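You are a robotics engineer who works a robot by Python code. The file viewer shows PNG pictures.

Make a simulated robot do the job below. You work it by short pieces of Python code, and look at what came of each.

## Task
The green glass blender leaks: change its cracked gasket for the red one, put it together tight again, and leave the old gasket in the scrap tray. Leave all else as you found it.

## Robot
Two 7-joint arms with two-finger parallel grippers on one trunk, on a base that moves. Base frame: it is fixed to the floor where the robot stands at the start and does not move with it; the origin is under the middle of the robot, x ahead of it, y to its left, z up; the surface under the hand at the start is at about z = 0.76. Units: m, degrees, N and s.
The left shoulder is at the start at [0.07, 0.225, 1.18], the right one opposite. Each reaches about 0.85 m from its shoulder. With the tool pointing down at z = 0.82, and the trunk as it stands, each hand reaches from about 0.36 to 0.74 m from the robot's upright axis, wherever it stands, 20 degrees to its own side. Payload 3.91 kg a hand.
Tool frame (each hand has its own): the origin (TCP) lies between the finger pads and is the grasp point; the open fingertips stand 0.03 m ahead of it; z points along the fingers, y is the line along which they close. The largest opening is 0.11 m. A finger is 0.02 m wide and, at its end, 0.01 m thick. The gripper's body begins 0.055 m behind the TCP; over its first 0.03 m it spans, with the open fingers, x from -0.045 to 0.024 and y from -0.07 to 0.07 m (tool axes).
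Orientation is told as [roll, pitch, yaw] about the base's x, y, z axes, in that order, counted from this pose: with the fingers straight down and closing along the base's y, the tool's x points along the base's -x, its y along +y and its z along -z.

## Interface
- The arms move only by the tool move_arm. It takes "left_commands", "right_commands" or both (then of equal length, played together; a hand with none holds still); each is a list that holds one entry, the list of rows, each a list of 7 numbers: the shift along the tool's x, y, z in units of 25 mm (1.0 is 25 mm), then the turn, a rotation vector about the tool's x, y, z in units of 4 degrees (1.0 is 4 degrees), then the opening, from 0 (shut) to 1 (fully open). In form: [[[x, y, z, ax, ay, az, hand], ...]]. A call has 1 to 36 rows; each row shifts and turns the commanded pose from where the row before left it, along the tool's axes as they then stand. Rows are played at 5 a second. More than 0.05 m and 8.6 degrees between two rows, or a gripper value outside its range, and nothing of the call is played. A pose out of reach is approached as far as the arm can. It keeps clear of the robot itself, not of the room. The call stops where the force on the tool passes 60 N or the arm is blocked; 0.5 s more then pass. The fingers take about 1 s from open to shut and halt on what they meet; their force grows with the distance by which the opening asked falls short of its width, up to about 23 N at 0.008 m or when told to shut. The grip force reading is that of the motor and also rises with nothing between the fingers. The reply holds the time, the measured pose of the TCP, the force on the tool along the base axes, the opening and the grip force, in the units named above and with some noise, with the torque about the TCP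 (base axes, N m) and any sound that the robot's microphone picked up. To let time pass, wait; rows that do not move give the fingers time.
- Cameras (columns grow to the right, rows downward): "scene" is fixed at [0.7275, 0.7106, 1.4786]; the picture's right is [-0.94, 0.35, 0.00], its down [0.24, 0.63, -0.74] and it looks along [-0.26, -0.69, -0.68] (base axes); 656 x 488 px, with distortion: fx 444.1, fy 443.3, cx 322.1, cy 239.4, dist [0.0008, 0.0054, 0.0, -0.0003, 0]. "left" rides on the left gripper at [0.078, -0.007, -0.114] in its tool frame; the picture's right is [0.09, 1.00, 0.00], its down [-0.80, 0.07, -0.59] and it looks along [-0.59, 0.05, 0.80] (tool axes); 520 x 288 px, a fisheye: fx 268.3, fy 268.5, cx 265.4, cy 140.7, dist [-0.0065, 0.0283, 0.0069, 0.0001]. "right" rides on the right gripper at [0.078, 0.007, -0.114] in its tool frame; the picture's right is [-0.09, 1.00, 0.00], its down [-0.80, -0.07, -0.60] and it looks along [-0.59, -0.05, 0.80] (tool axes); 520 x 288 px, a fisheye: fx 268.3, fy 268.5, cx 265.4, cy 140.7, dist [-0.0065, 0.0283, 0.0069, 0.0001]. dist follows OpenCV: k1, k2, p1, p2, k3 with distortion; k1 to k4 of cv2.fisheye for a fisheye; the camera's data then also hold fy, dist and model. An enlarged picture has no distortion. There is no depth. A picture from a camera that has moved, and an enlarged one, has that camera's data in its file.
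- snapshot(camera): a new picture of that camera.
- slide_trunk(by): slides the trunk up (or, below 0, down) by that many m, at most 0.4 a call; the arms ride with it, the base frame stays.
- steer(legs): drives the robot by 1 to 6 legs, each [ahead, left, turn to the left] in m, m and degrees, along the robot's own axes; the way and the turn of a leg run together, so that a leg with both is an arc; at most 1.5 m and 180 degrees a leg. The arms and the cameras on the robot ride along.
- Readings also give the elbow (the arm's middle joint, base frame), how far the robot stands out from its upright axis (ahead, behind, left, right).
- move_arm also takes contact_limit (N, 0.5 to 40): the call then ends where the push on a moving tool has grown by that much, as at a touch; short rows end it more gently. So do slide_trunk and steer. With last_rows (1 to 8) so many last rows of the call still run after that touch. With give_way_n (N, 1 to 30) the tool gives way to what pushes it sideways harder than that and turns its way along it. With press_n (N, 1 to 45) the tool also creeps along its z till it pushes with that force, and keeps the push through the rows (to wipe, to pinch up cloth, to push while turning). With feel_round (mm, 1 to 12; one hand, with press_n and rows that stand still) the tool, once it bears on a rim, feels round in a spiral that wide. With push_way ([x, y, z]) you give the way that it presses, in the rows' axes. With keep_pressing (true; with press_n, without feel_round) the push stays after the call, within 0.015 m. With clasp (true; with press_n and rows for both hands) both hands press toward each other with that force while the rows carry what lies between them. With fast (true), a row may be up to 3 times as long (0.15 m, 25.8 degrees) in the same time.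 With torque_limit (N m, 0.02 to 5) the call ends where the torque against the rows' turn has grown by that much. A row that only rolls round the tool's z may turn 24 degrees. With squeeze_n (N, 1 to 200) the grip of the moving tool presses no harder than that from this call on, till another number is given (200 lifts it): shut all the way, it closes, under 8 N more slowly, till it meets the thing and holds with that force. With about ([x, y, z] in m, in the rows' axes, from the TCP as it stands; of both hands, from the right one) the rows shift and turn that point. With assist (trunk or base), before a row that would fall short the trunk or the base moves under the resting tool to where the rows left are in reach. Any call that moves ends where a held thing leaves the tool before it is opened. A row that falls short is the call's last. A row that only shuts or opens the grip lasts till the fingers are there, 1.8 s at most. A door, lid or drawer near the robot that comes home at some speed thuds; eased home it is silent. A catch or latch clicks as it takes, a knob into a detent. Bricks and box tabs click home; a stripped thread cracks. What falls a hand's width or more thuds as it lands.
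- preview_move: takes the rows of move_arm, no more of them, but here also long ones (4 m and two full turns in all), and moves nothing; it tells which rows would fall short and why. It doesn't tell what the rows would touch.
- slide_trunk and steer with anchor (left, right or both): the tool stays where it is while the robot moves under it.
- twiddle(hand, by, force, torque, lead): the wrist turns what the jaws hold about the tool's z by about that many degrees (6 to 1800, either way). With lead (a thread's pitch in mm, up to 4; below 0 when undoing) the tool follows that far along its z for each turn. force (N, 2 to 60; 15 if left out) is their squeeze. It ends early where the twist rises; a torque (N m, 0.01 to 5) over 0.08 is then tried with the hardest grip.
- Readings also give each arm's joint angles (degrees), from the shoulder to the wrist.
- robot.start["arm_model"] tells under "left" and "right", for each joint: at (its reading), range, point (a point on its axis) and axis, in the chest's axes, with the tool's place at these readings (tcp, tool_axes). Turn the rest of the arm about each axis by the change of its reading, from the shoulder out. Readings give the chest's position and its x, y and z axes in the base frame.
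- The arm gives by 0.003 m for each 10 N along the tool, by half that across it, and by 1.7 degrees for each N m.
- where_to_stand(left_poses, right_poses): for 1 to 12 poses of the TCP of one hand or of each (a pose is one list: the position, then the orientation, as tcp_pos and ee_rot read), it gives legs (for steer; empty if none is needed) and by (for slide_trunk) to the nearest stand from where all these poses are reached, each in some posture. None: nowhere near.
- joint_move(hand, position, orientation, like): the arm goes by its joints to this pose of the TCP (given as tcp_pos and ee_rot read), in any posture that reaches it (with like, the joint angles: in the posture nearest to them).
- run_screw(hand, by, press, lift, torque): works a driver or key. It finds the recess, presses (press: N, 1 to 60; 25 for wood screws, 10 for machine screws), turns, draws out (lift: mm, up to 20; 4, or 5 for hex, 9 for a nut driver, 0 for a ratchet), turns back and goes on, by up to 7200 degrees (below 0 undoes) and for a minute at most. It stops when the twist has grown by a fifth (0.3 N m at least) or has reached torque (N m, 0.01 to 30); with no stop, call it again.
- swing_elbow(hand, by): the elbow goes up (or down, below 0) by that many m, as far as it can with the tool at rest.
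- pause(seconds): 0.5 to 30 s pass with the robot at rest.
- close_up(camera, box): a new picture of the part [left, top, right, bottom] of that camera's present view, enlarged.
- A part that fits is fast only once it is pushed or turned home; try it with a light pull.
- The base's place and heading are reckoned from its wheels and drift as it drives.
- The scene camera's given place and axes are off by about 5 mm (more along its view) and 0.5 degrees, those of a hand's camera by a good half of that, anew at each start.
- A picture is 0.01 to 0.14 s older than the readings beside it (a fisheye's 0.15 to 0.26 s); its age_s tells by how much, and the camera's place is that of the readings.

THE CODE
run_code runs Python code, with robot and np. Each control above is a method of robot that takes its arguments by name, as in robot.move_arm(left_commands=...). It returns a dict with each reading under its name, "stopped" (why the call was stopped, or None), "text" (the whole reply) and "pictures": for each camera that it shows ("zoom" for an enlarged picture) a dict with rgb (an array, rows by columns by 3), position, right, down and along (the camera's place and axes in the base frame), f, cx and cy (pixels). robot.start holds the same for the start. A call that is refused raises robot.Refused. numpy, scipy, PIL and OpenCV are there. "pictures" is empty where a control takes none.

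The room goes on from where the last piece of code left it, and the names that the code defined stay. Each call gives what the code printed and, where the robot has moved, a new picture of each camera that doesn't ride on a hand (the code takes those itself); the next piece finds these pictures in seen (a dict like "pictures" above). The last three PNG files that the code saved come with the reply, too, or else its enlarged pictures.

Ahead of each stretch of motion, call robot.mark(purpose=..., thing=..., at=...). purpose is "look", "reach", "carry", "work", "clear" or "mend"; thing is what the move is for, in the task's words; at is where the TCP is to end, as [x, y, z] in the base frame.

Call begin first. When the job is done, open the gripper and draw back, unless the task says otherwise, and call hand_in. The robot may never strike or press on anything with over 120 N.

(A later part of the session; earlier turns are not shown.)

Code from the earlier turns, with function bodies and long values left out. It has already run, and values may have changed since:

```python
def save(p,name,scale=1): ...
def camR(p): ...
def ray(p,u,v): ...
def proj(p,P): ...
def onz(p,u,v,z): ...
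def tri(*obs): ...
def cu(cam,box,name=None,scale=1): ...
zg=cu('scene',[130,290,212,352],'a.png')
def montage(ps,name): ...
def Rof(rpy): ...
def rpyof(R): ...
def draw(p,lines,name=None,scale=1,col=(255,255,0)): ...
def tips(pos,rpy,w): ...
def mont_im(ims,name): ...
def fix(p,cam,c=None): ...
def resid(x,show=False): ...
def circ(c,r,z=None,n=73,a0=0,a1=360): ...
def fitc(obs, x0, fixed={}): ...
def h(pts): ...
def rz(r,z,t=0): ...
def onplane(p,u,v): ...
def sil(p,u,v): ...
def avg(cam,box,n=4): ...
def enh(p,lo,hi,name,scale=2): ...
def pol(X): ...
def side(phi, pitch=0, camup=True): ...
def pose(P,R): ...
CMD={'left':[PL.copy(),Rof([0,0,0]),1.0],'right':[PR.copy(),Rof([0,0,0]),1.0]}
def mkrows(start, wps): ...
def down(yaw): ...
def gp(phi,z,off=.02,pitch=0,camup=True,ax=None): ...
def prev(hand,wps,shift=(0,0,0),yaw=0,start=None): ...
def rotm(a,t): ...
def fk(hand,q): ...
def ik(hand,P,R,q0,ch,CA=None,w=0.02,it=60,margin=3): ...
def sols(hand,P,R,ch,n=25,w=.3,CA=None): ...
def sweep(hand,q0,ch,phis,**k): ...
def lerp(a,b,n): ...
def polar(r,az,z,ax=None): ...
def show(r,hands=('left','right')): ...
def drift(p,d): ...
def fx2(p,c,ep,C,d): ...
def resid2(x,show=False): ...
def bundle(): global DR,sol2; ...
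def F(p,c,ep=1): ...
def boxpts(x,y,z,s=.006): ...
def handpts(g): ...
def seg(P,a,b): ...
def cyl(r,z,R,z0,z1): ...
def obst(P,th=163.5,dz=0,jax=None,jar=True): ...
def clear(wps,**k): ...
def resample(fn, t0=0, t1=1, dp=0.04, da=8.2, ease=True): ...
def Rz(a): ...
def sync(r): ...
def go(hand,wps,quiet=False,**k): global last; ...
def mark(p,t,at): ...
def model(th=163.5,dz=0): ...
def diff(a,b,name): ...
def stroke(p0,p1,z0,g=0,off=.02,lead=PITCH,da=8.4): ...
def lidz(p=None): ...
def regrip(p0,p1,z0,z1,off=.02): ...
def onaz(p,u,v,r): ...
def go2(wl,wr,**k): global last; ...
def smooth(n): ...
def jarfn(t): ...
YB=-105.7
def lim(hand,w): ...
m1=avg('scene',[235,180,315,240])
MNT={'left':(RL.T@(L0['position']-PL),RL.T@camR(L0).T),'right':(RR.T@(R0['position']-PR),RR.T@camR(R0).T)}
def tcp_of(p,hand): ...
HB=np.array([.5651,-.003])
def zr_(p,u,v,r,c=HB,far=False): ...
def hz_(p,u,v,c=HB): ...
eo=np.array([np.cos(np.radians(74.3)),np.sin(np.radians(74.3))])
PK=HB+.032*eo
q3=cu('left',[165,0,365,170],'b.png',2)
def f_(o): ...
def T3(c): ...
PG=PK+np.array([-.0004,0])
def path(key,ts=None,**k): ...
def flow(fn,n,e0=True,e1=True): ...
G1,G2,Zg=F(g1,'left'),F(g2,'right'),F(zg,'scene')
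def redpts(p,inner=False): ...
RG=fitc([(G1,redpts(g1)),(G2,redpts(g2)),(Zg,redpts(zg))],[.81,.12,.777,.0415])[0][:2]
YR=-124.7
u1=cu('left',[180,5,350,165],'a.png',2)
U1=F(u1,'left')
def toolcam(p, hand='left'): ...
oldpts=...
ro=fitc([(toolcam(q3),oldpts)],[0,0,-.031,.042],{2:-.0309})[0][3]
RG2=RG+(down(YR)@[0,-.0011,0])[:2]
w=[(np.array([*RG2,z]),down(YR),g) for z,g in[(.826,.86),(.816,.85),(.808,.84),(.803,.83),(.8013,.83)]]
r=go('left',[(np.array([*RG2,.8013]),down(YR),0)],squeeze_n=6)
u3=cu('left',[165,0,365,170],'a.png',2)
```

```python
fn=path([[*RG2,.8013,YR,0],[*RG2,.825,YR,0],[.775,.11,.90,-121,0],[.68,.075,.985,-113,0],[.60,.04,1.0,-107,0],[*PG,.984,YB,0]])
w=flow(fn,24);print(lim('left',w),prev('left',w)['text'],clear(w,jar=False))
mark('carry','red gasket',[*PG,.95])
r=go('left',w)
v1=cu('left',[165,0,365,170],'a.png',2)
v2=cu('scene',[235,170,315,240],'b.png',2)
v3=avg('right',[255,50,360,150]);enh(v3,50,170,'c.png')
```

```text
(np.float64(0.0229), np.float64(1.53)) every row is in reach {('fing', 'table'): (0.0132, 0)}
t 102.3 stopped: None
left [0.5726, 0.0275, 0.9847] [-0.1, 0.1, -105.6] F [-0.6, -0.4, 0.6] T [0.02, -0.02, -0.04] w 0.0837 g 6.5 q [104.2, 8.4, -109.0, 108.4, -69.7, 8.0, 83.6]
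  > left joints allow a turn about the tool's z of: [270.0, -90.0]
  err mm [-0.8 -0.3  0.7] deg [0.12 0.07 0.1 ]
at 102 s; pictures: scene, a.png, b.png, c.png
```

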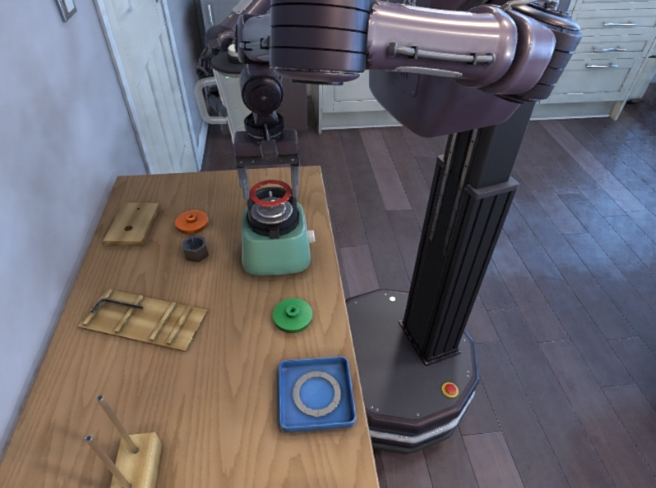

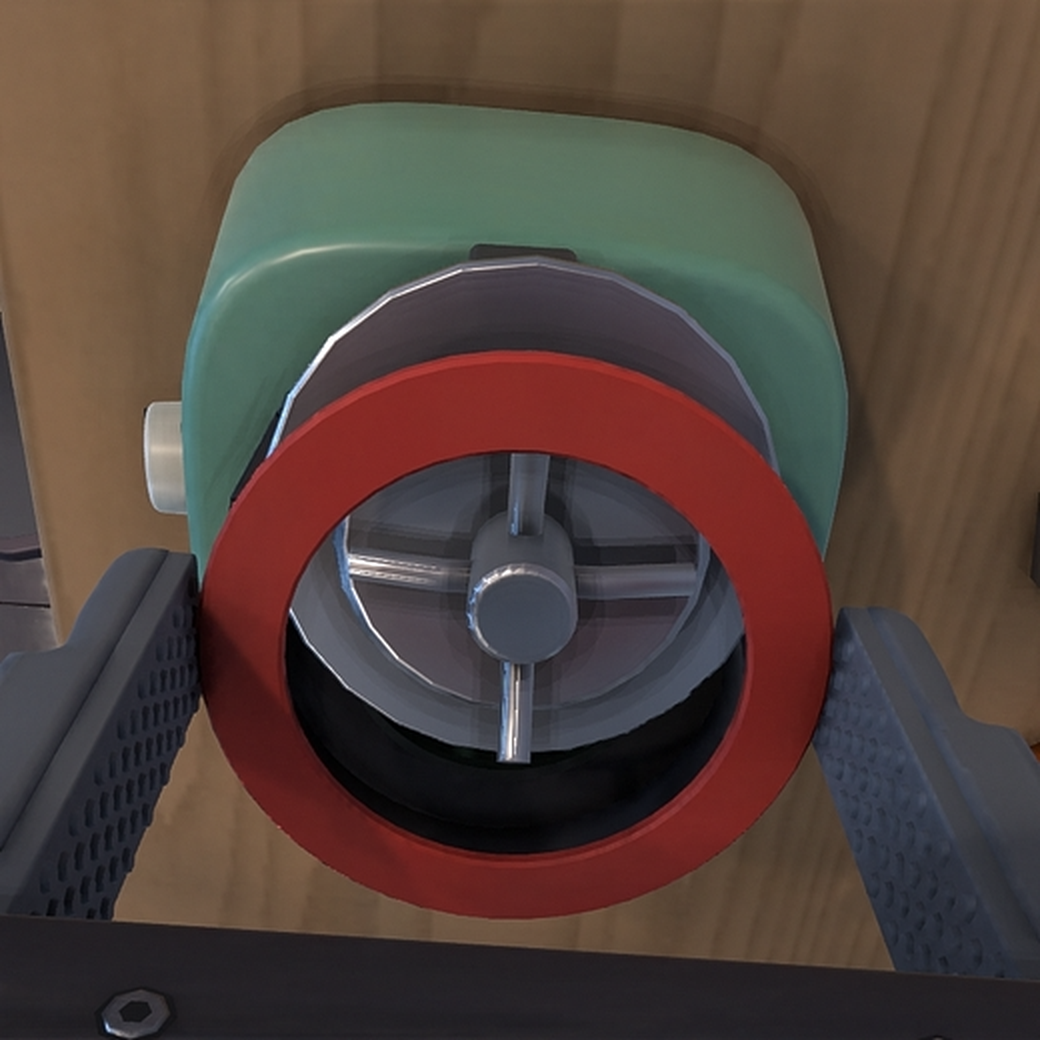

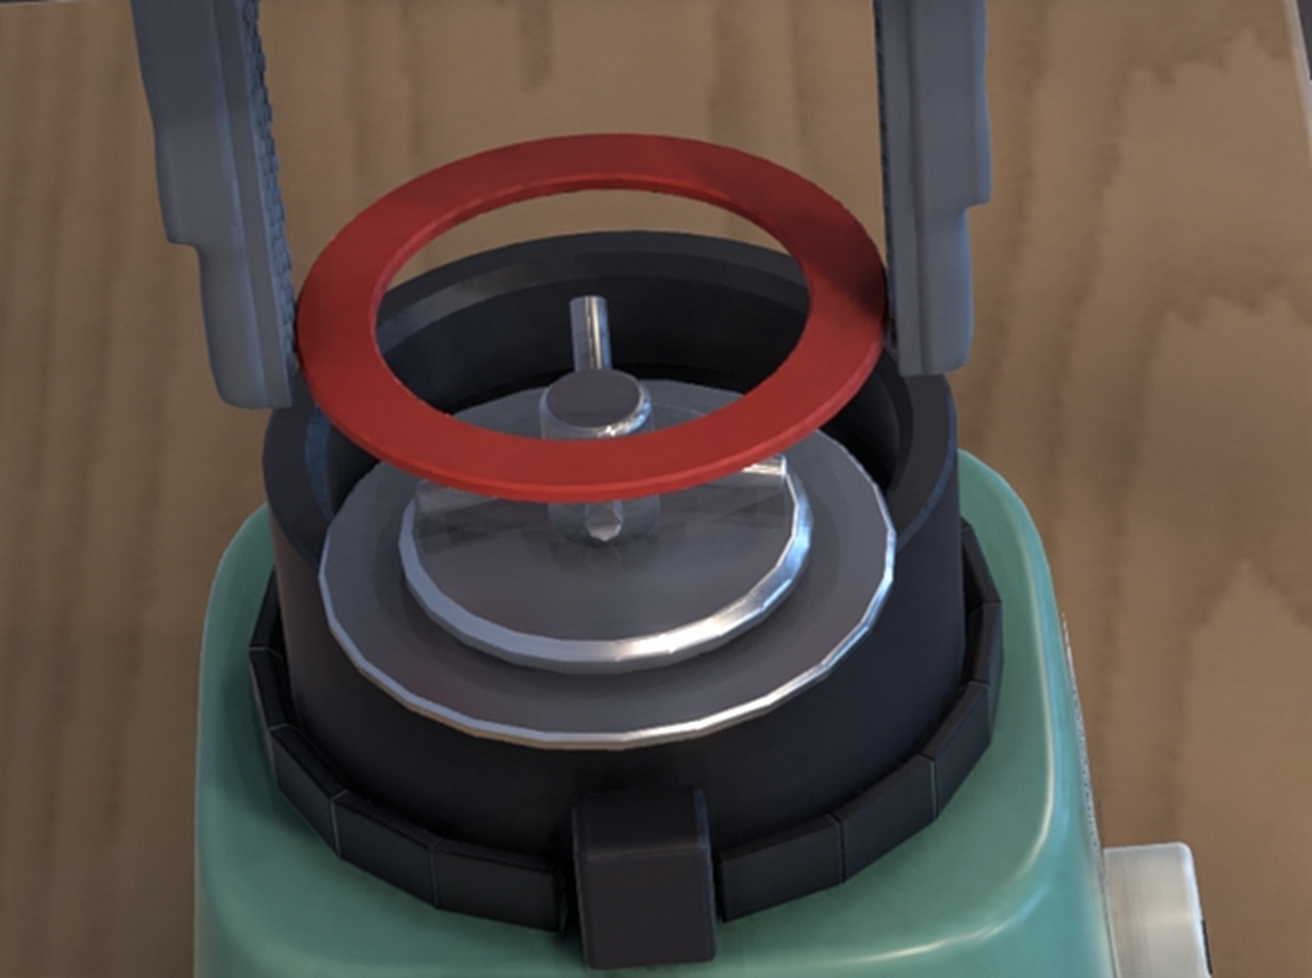

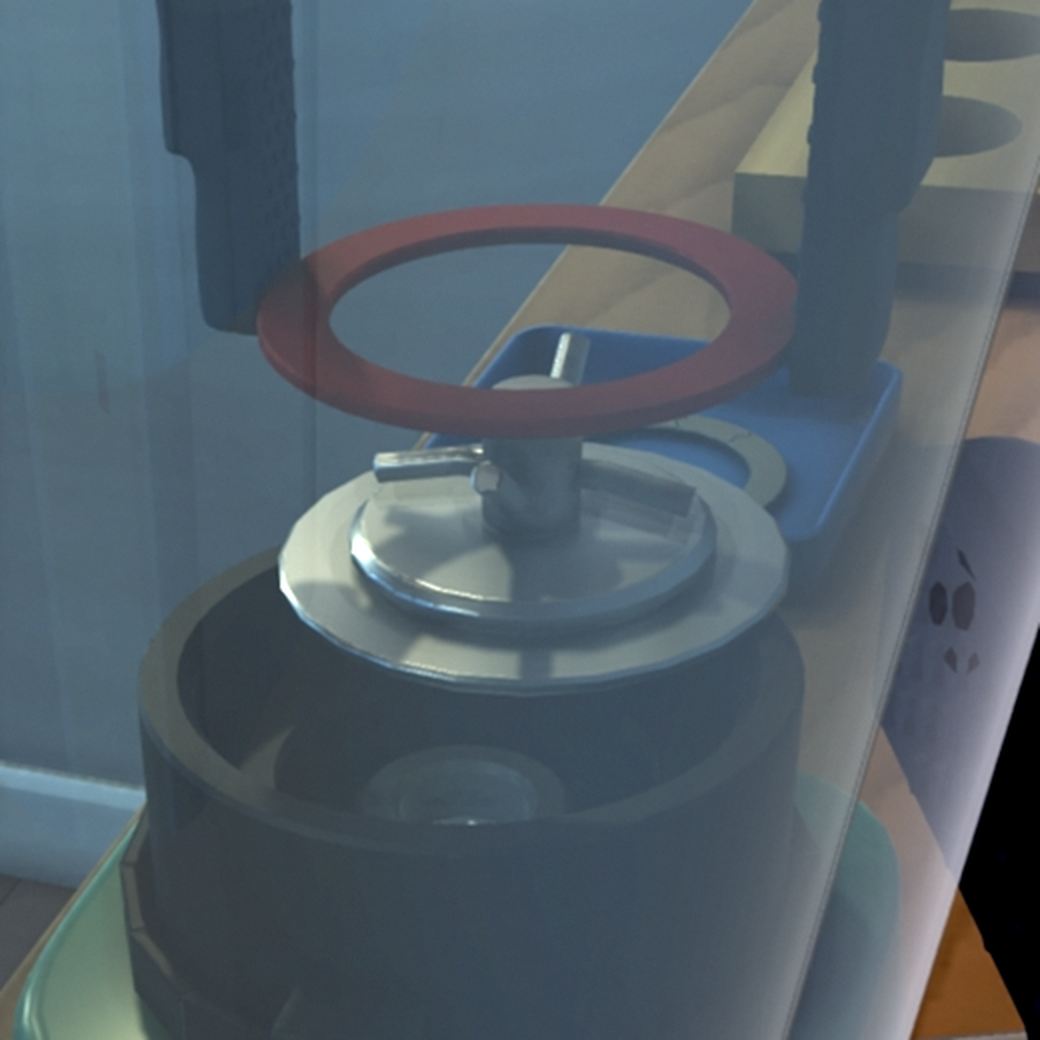

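```python
V=[F(v2,'scene'),F(v1,'left'),F(v3,'right')]
fl=[h([(318,570),(335,520),(380,465),(650,380),(740,398),(835,440),(880,490),(896,540),(885,600),(825,675),(700,733),(620,748),(500,739),(385,692),(330,632)]),
    h([(268,450),(290,392),(330,335),(392,288),(465,260),(545,257),(620,277),(685,310),(740,365),(776,455),(288,612),(345,690),(420,733),(530,752),(620,735),(690,692),(745,635)]),
    h([(278,575),(295,525),(360,478),(620,443),(720,475),(770,520),(789,565),(780,605),(700,660),(560,692),(450,686),(350,650),(295,610)])]
rd=[h([(296,330),(320,255),(400,188),(500,147),(620,133),(740,150),(840,205),(886,290),(870,370),(790,450),(680,490),(580,502),(450,487),(350,437),(305,380)]),
    h([(200,610),(235,505),(320,412),(420,365),(530,350),(640,371),(750,445),(815,545),(832,640),(810,755),(720,853),(620,903),(510,918),(380,895),(270,820),(212,720)]),
    h([(257,320),(290,265),(400,222),(540,204),(680,220),(770,258),(795,330),(740,388),(640,425),(520,437),(400,425),(300,388),(265,350)])]
cf=[fitc([(V[i],fl[i])],[*PK,.9145,.042],{2:.9145})[0] for i in range(3)];print(np.array(cf))
for z in(.955,.956,.957,.958,.959):
    print(z,[((fitc([(V[i],rd[i])],[*PK,z,.042],{2:z})[0]-cf[i])[[0,1,3]]*1000).round(1) for i in range(3)])
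```

```text
[[0.5729 0.0254 0.9145 0.0422]
 [0.5747 0.0276 0.9145 0.0418]
 [0.5757 0.0304 0.9145 0.0428]]
0.955 [array([-2.4, -5.5,  0.7]), array([-1.4, -3. ,  1.2]), array([-2.1,  7. ,  1.7])]
0.956 [array([-2.1, -4.2,  0.6]), array([-1.3, -2.5,  0.9]), array([-2.1,  4.6,  1.4])]
0.957 [array([-1.8, -2.9,  0.6]), array([-1.2, -1.9,  0.6]), array([-2. ,  2.2,  1.1])]
0.958 [array([-1.5, -1.5,  0.5]), array([-1.1, -1.3,  0.3]), array([-1.9, -0.1,  0.9])]
0.959 [array([-1.2, -0.2,  0.4]), array([-1. , -0.8,  0. ]), array([-1.9, -2.5,  0.6])]
at 102 s; pictures: none, as the robot has not moved
```

```python
PG2=PG+[.0013,.0010]
mark('carry','red gasket',[*PG2,.9476])
r=go('left',[(np.array([*PG2,z]),down(YB),0) for z in(.980,.972,.964,.957,.953,.950,.9485,.9476)],contact_limit=3)
x1=avg('scene',[240,185,305,235]);enh(x1,0,170,'a.png')
x3=cu('left',[165,0,365,170],'b.png',2)
```

```text
t 104.9 stopped: stopped in row 8 (left hand): the force on the tool changed by as much as was asked; the commanded pose now lies on the row's line, as far along as the tool got
left [0.5729, 0.0289, 0.9487] [-0.1, 0.1, -105.6] F [-0.1, -0.2, -0.1] T [0.0, -0.03, 0.01] w 0.0837 g 6.6 q [100.1, 7.4, -112.3, 106.0, -67.2, 3.8, 81.9]
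  > left joints allow a turn about the tool's z of: [250.0, -90.0]
  > stopped in row 8 (left hand): the force on the tool changed by as much as was asked; the commanded pose now lies on the row's line, as far along as the tool got
  err mm [-1.8  0.1  1.1] deg [0.12 0.07 0.1 ]
at 105 s; pictures: scene, a.png, b.png
```

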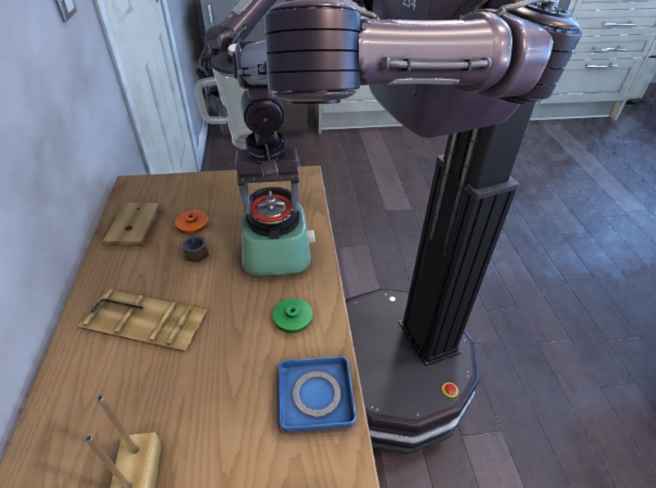

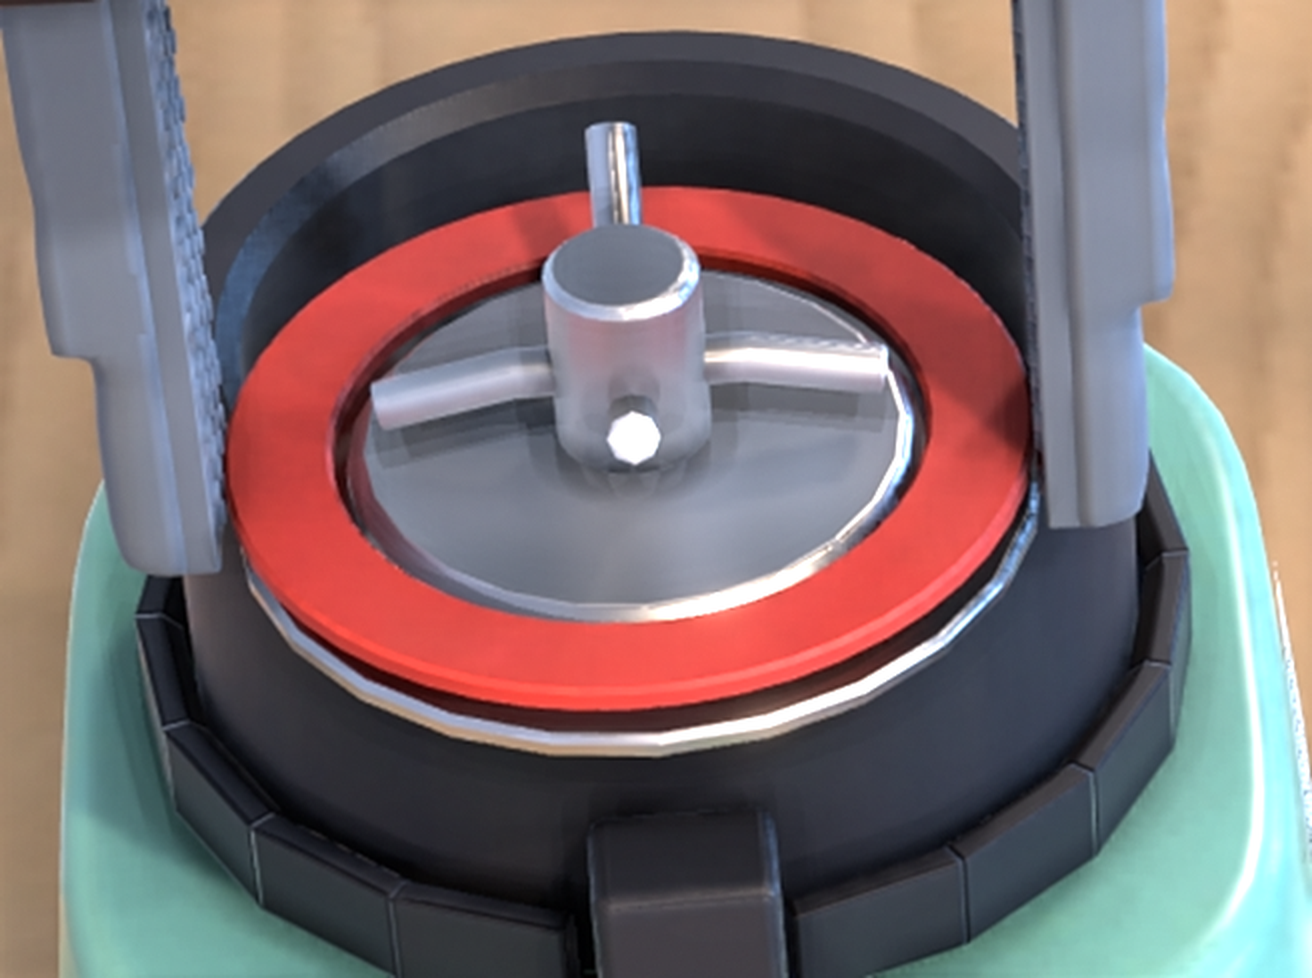

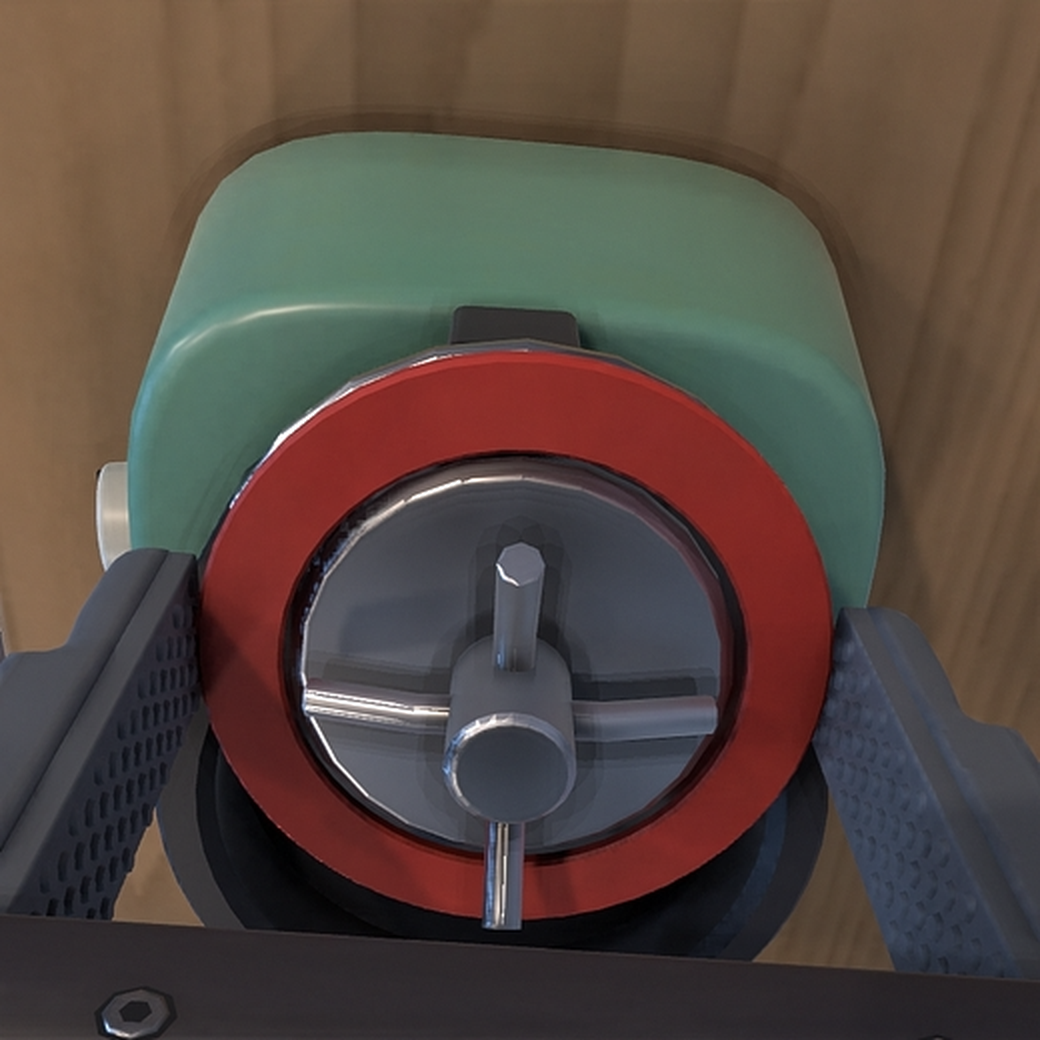

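```python
CMD['left']=[np.array([*PG2,.9484]),down(YB),0.]
mark('clear','red gasket',[*PG2,.955])
r=go('left',[(np.array([*PG2,.9484]),down(YB),.83)],quiet=True)
x4=avg('scene',[240,185,305,235]);enh(x4,0,170,'a.png')
mark('reach','blade unit',[*PK,.9675])
r=go('left',[(np.array([*(PG2+(PK-PG2)*t),z]),down(YB),g) for t,z,g in[(.2,.954,.83),(.5,.963,.83),(.8,.968,.72),(1,.9685,.55),(1,.968,.4),(1,.9675,.28)]],squeeze_n=200)
x5=cu('left',[195,20,335,160],'b.png',2)
x6=cu('scene',[240,185,305,235],'c.png',2)
```

```text
t 107.9 stopped: None
left [0.5726, 0.0278, 0.9674] [0.0, 0.2, -105.6] F [0.6, -0.8, 0.0] T [0.0, 0.01, -0.03] w 0.0309 g 0.1 q [102.0, 7.8, -110.1, 107.2, -69.1, 5.8, 82.8]
  > left joints allow a turn about the tool's z of: [260.0, -90.0]
  err mm [-1.2 -0.  -0.1] deg [ 0.19 -0.05  0.1 ]
at 108 s; pictures: scene, a.png, b.png, c.png
```

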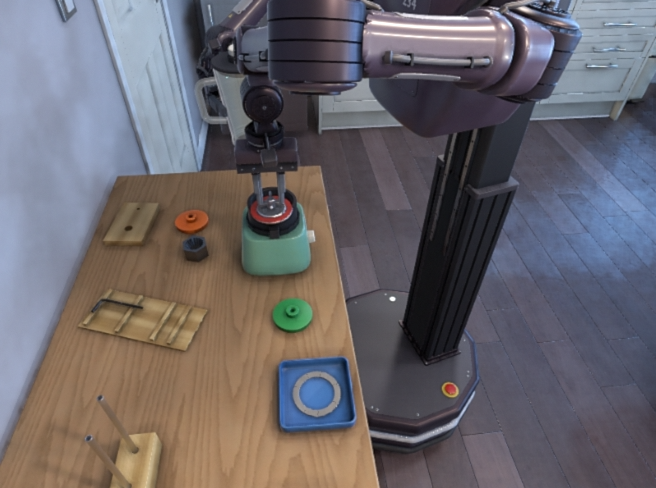

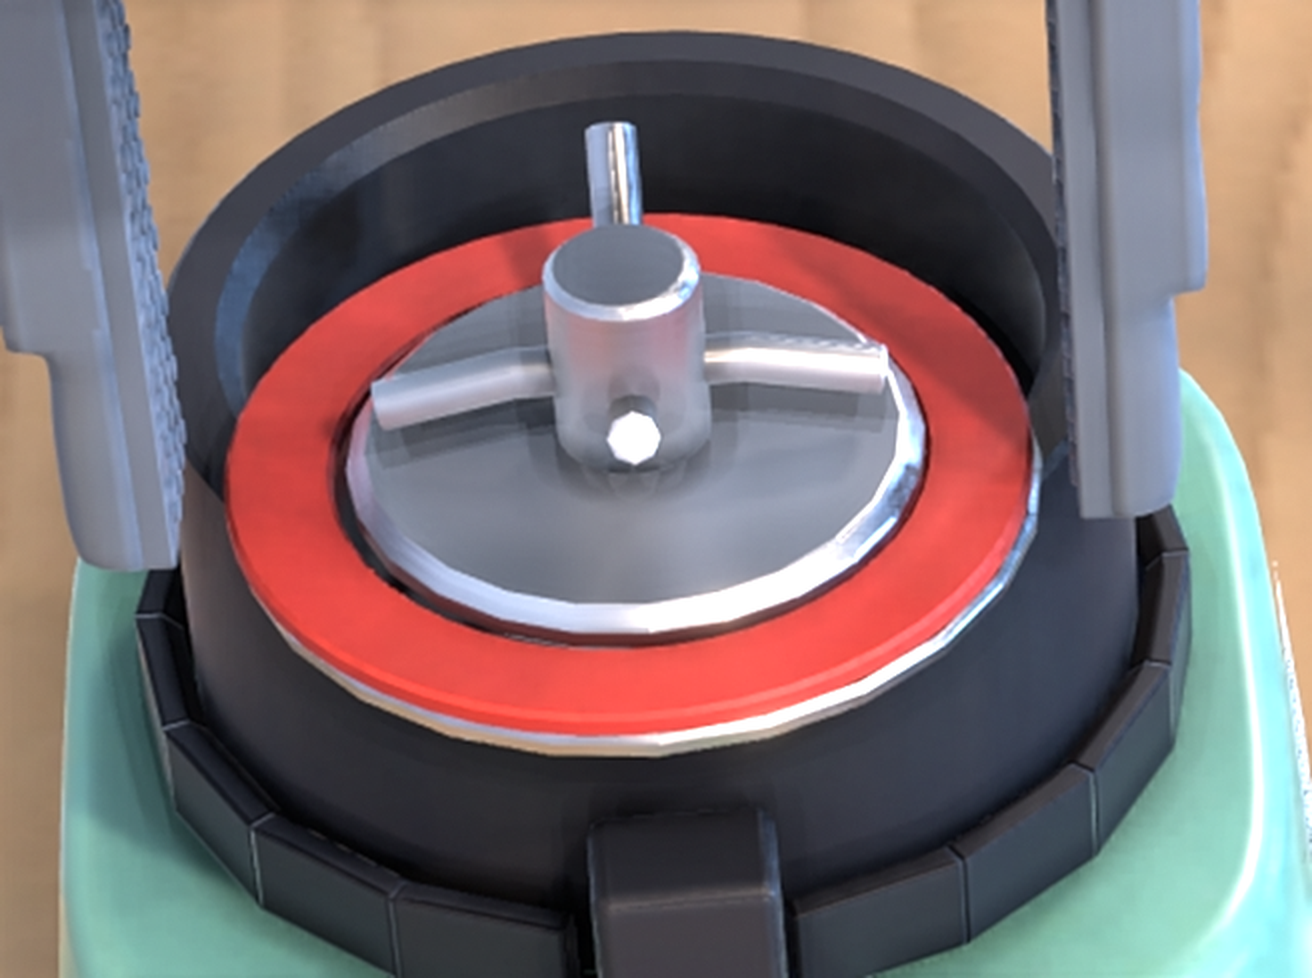

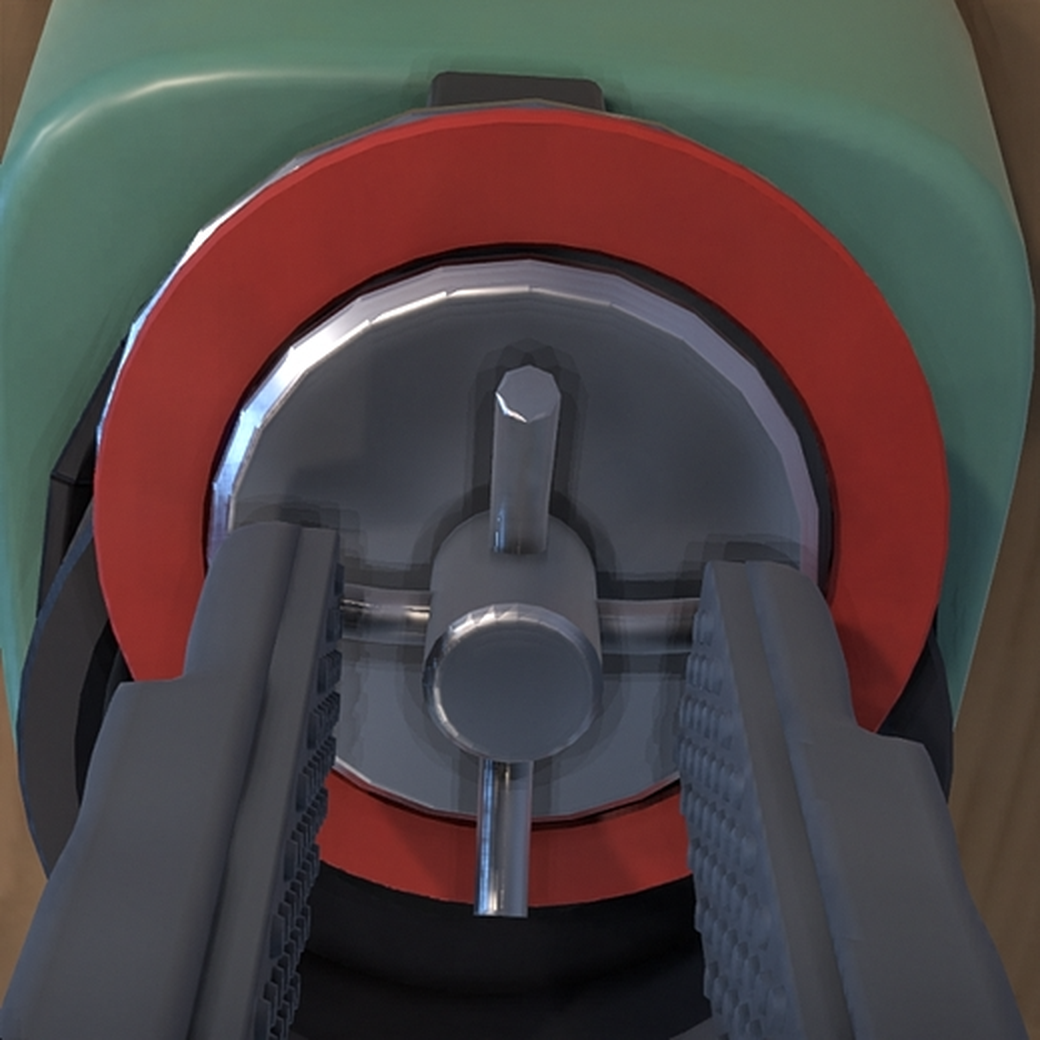

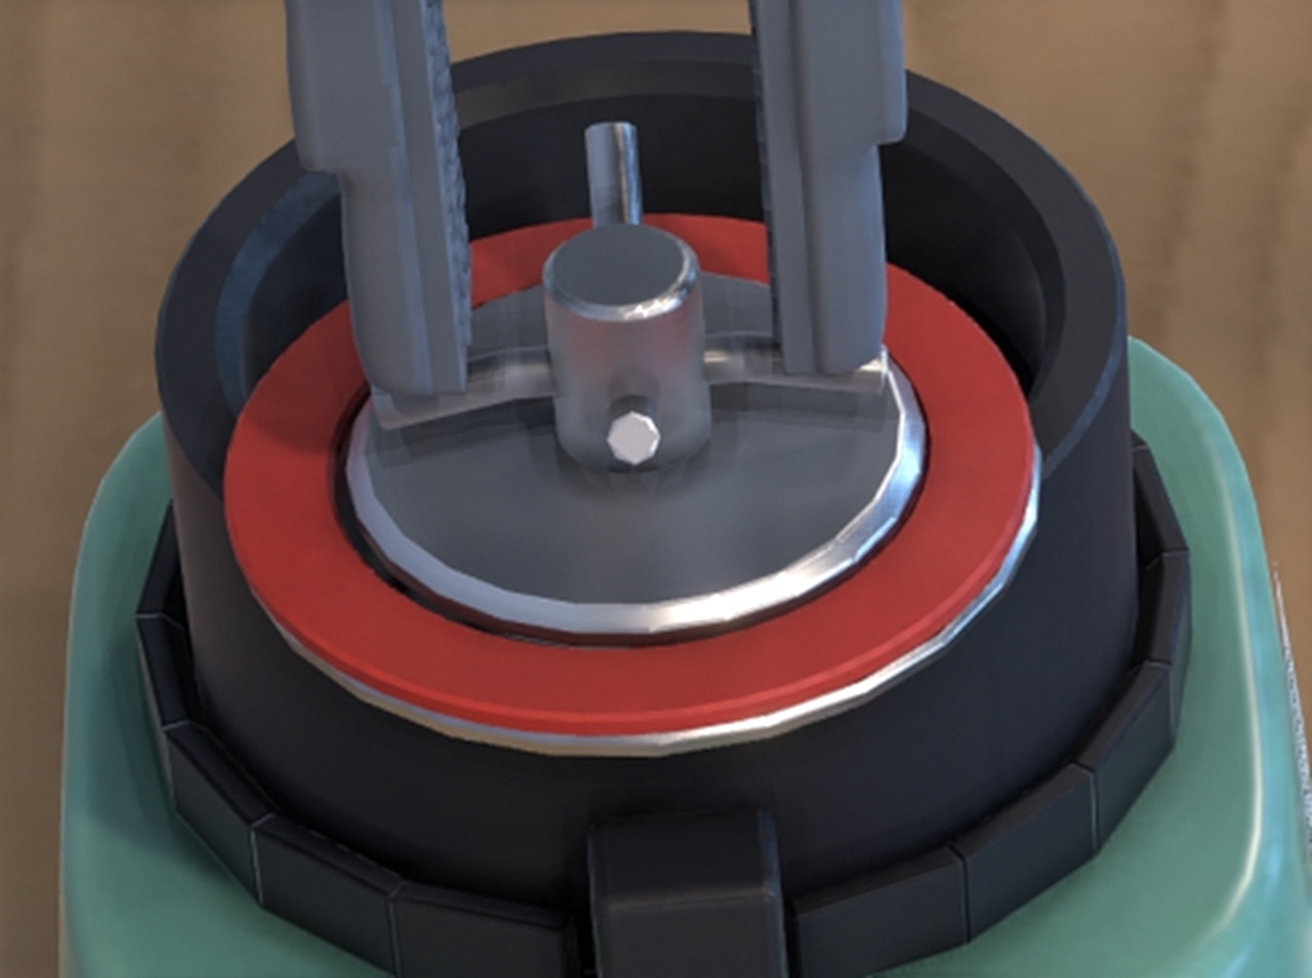

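```python
HB2=HB-.0006*eo
mark('carry','blade unit',[*HB2,.947])
r=go('left',[(np.array([*PK,.9675]),down(YB),0)],quiet=True)
w=[(np.array([*(HB2+(PK-HB2)*c),z]),down(YB),0) for c,z in[(1,.970),(.93,.9735),(.72,.976),(.45,.9765),(.2,.9755),(.05,.9735),(0,.971),(0,.9695)]]
r=go('left',w)
y1=avg('scene',[235,180,315,240]);enh(y1,0,170,'a.png')
y2=cu('left',[175,0,355,170],'b.png',2)
y3=avg('right',[255,70,350,160]);enh(y3,50,170,'c.png')
```

```text
t 111.0 stopped: None
left [0.5633, -0.0023, 0.9691] [-0.2, 0.3, -105.5] F [0.7, 0.8, -0.2] T [0.02, -0.01, 0.0] w 0.0153 g 23.0 q [101.0, 2.3, -108.4, 103.8, -70.3, 6.5, 85.3]
  > left joints allow a turn about the tool's z of: [230.0, -90.0]
  err mm [-1.6  1.3 -0.4] deg [0.34 0.11 0.2 ]
at 111 s; pictures: scene, a.png, b.png, c.png
```

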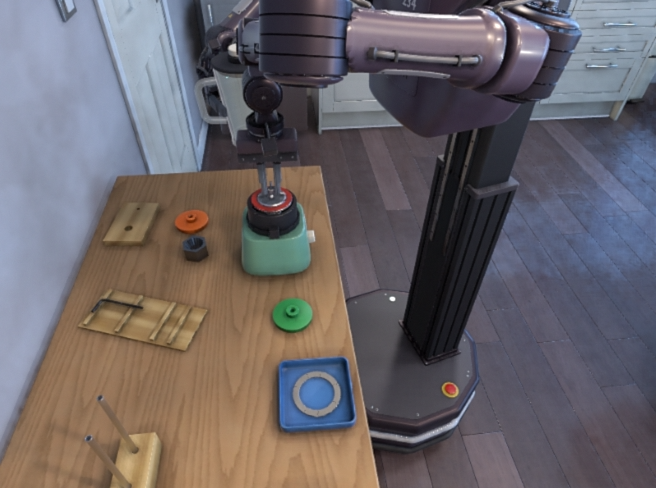

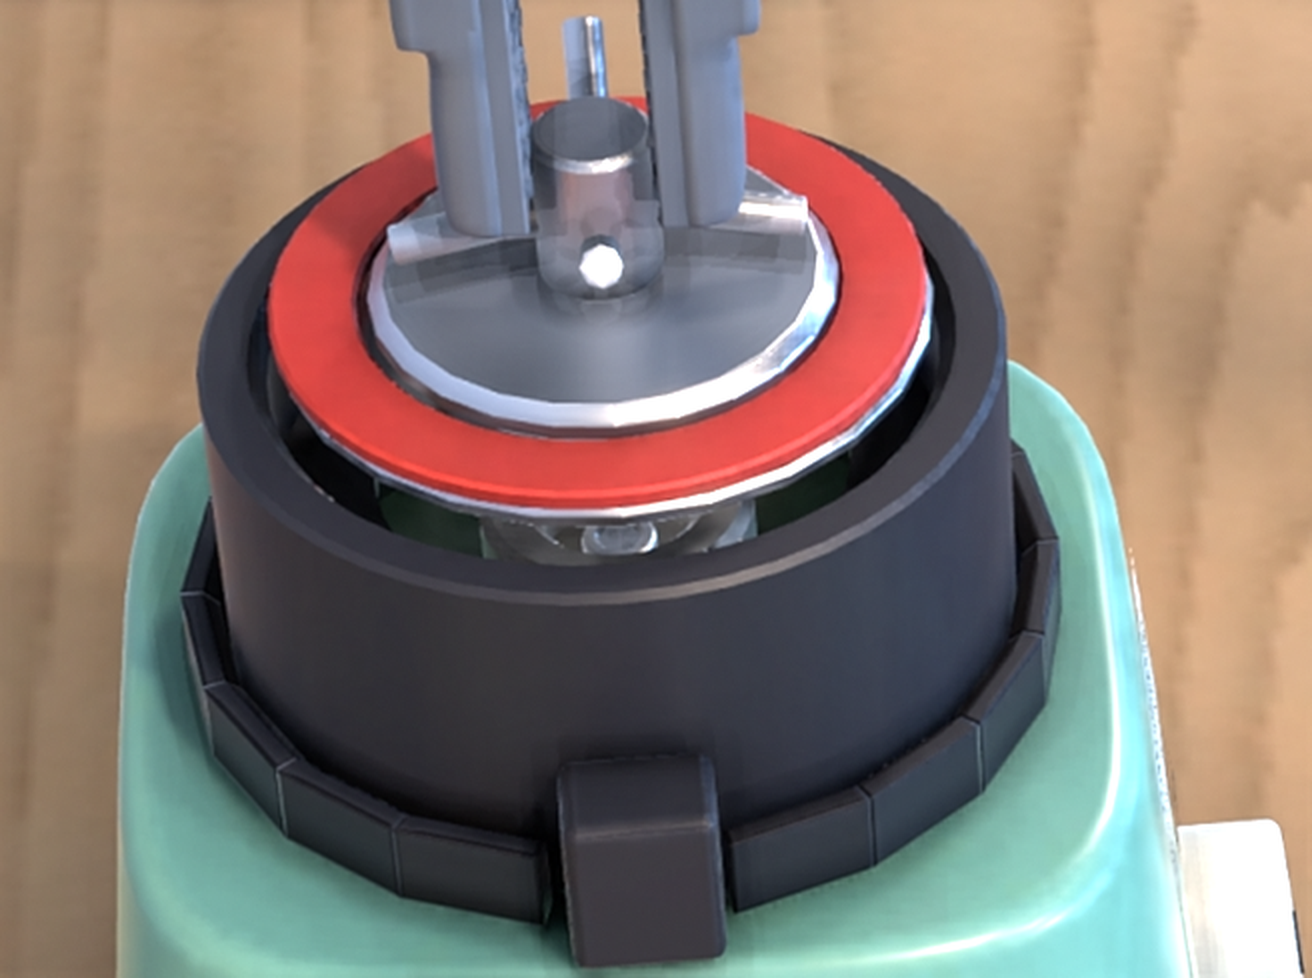

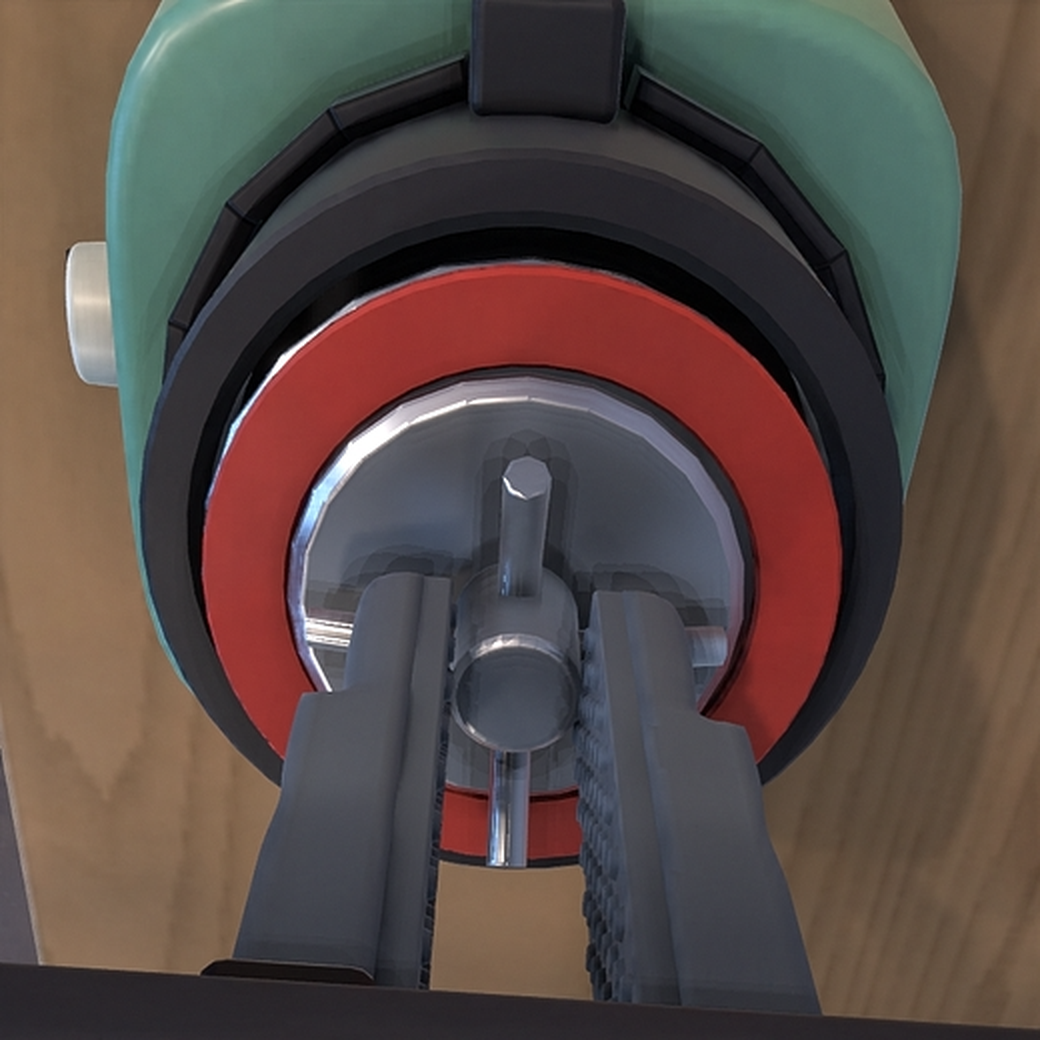

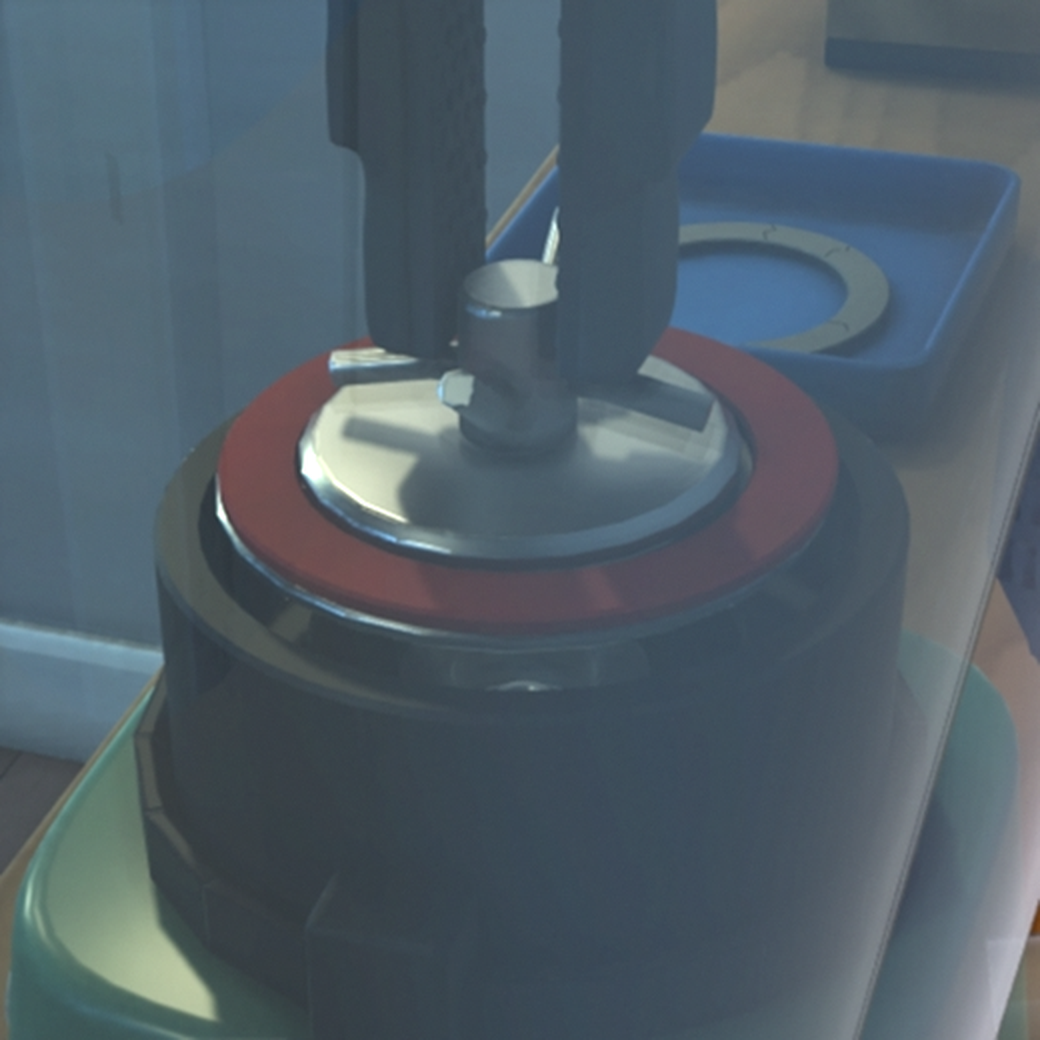

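```python
HB3=HB2+.0008*eo
mark('carry','blade unit',[*HB3,.947])
r=go('left',[(np.array([*HB3,z]),down(YB),0) for z in(.967,.964,.960,.956,.952,.9495,.948,.947,.9462)],contact_limit=4)
y4=avg('scene',[235,180,315,240]);enh(y4,0,170,'a.png');diff(m1,y4,'c.png')
y5=cu('left',[195,20,335,160],'b.png',2)
```

```text
t 113.1 stopped: None
left [0.5626, -0.0031, 0.9471] [-0.2, 0.3, -105.5] F [-0.6, 0.9, 2.0] T [0.0, -0.02, 0.02] w 0.0153 g 23.3 q [98.6, 1.7, -110.5, 102.3, -68.7, 4.1, 84.3]
  > left joints allow a turn about the tool's z of: [210.0, -90.0]
  err mm [-2.6 -0.3  0.9] deg [0.34 0.11 0.2 ]
at 113 s; pictures: scene, a.png, c.png, b.png
```

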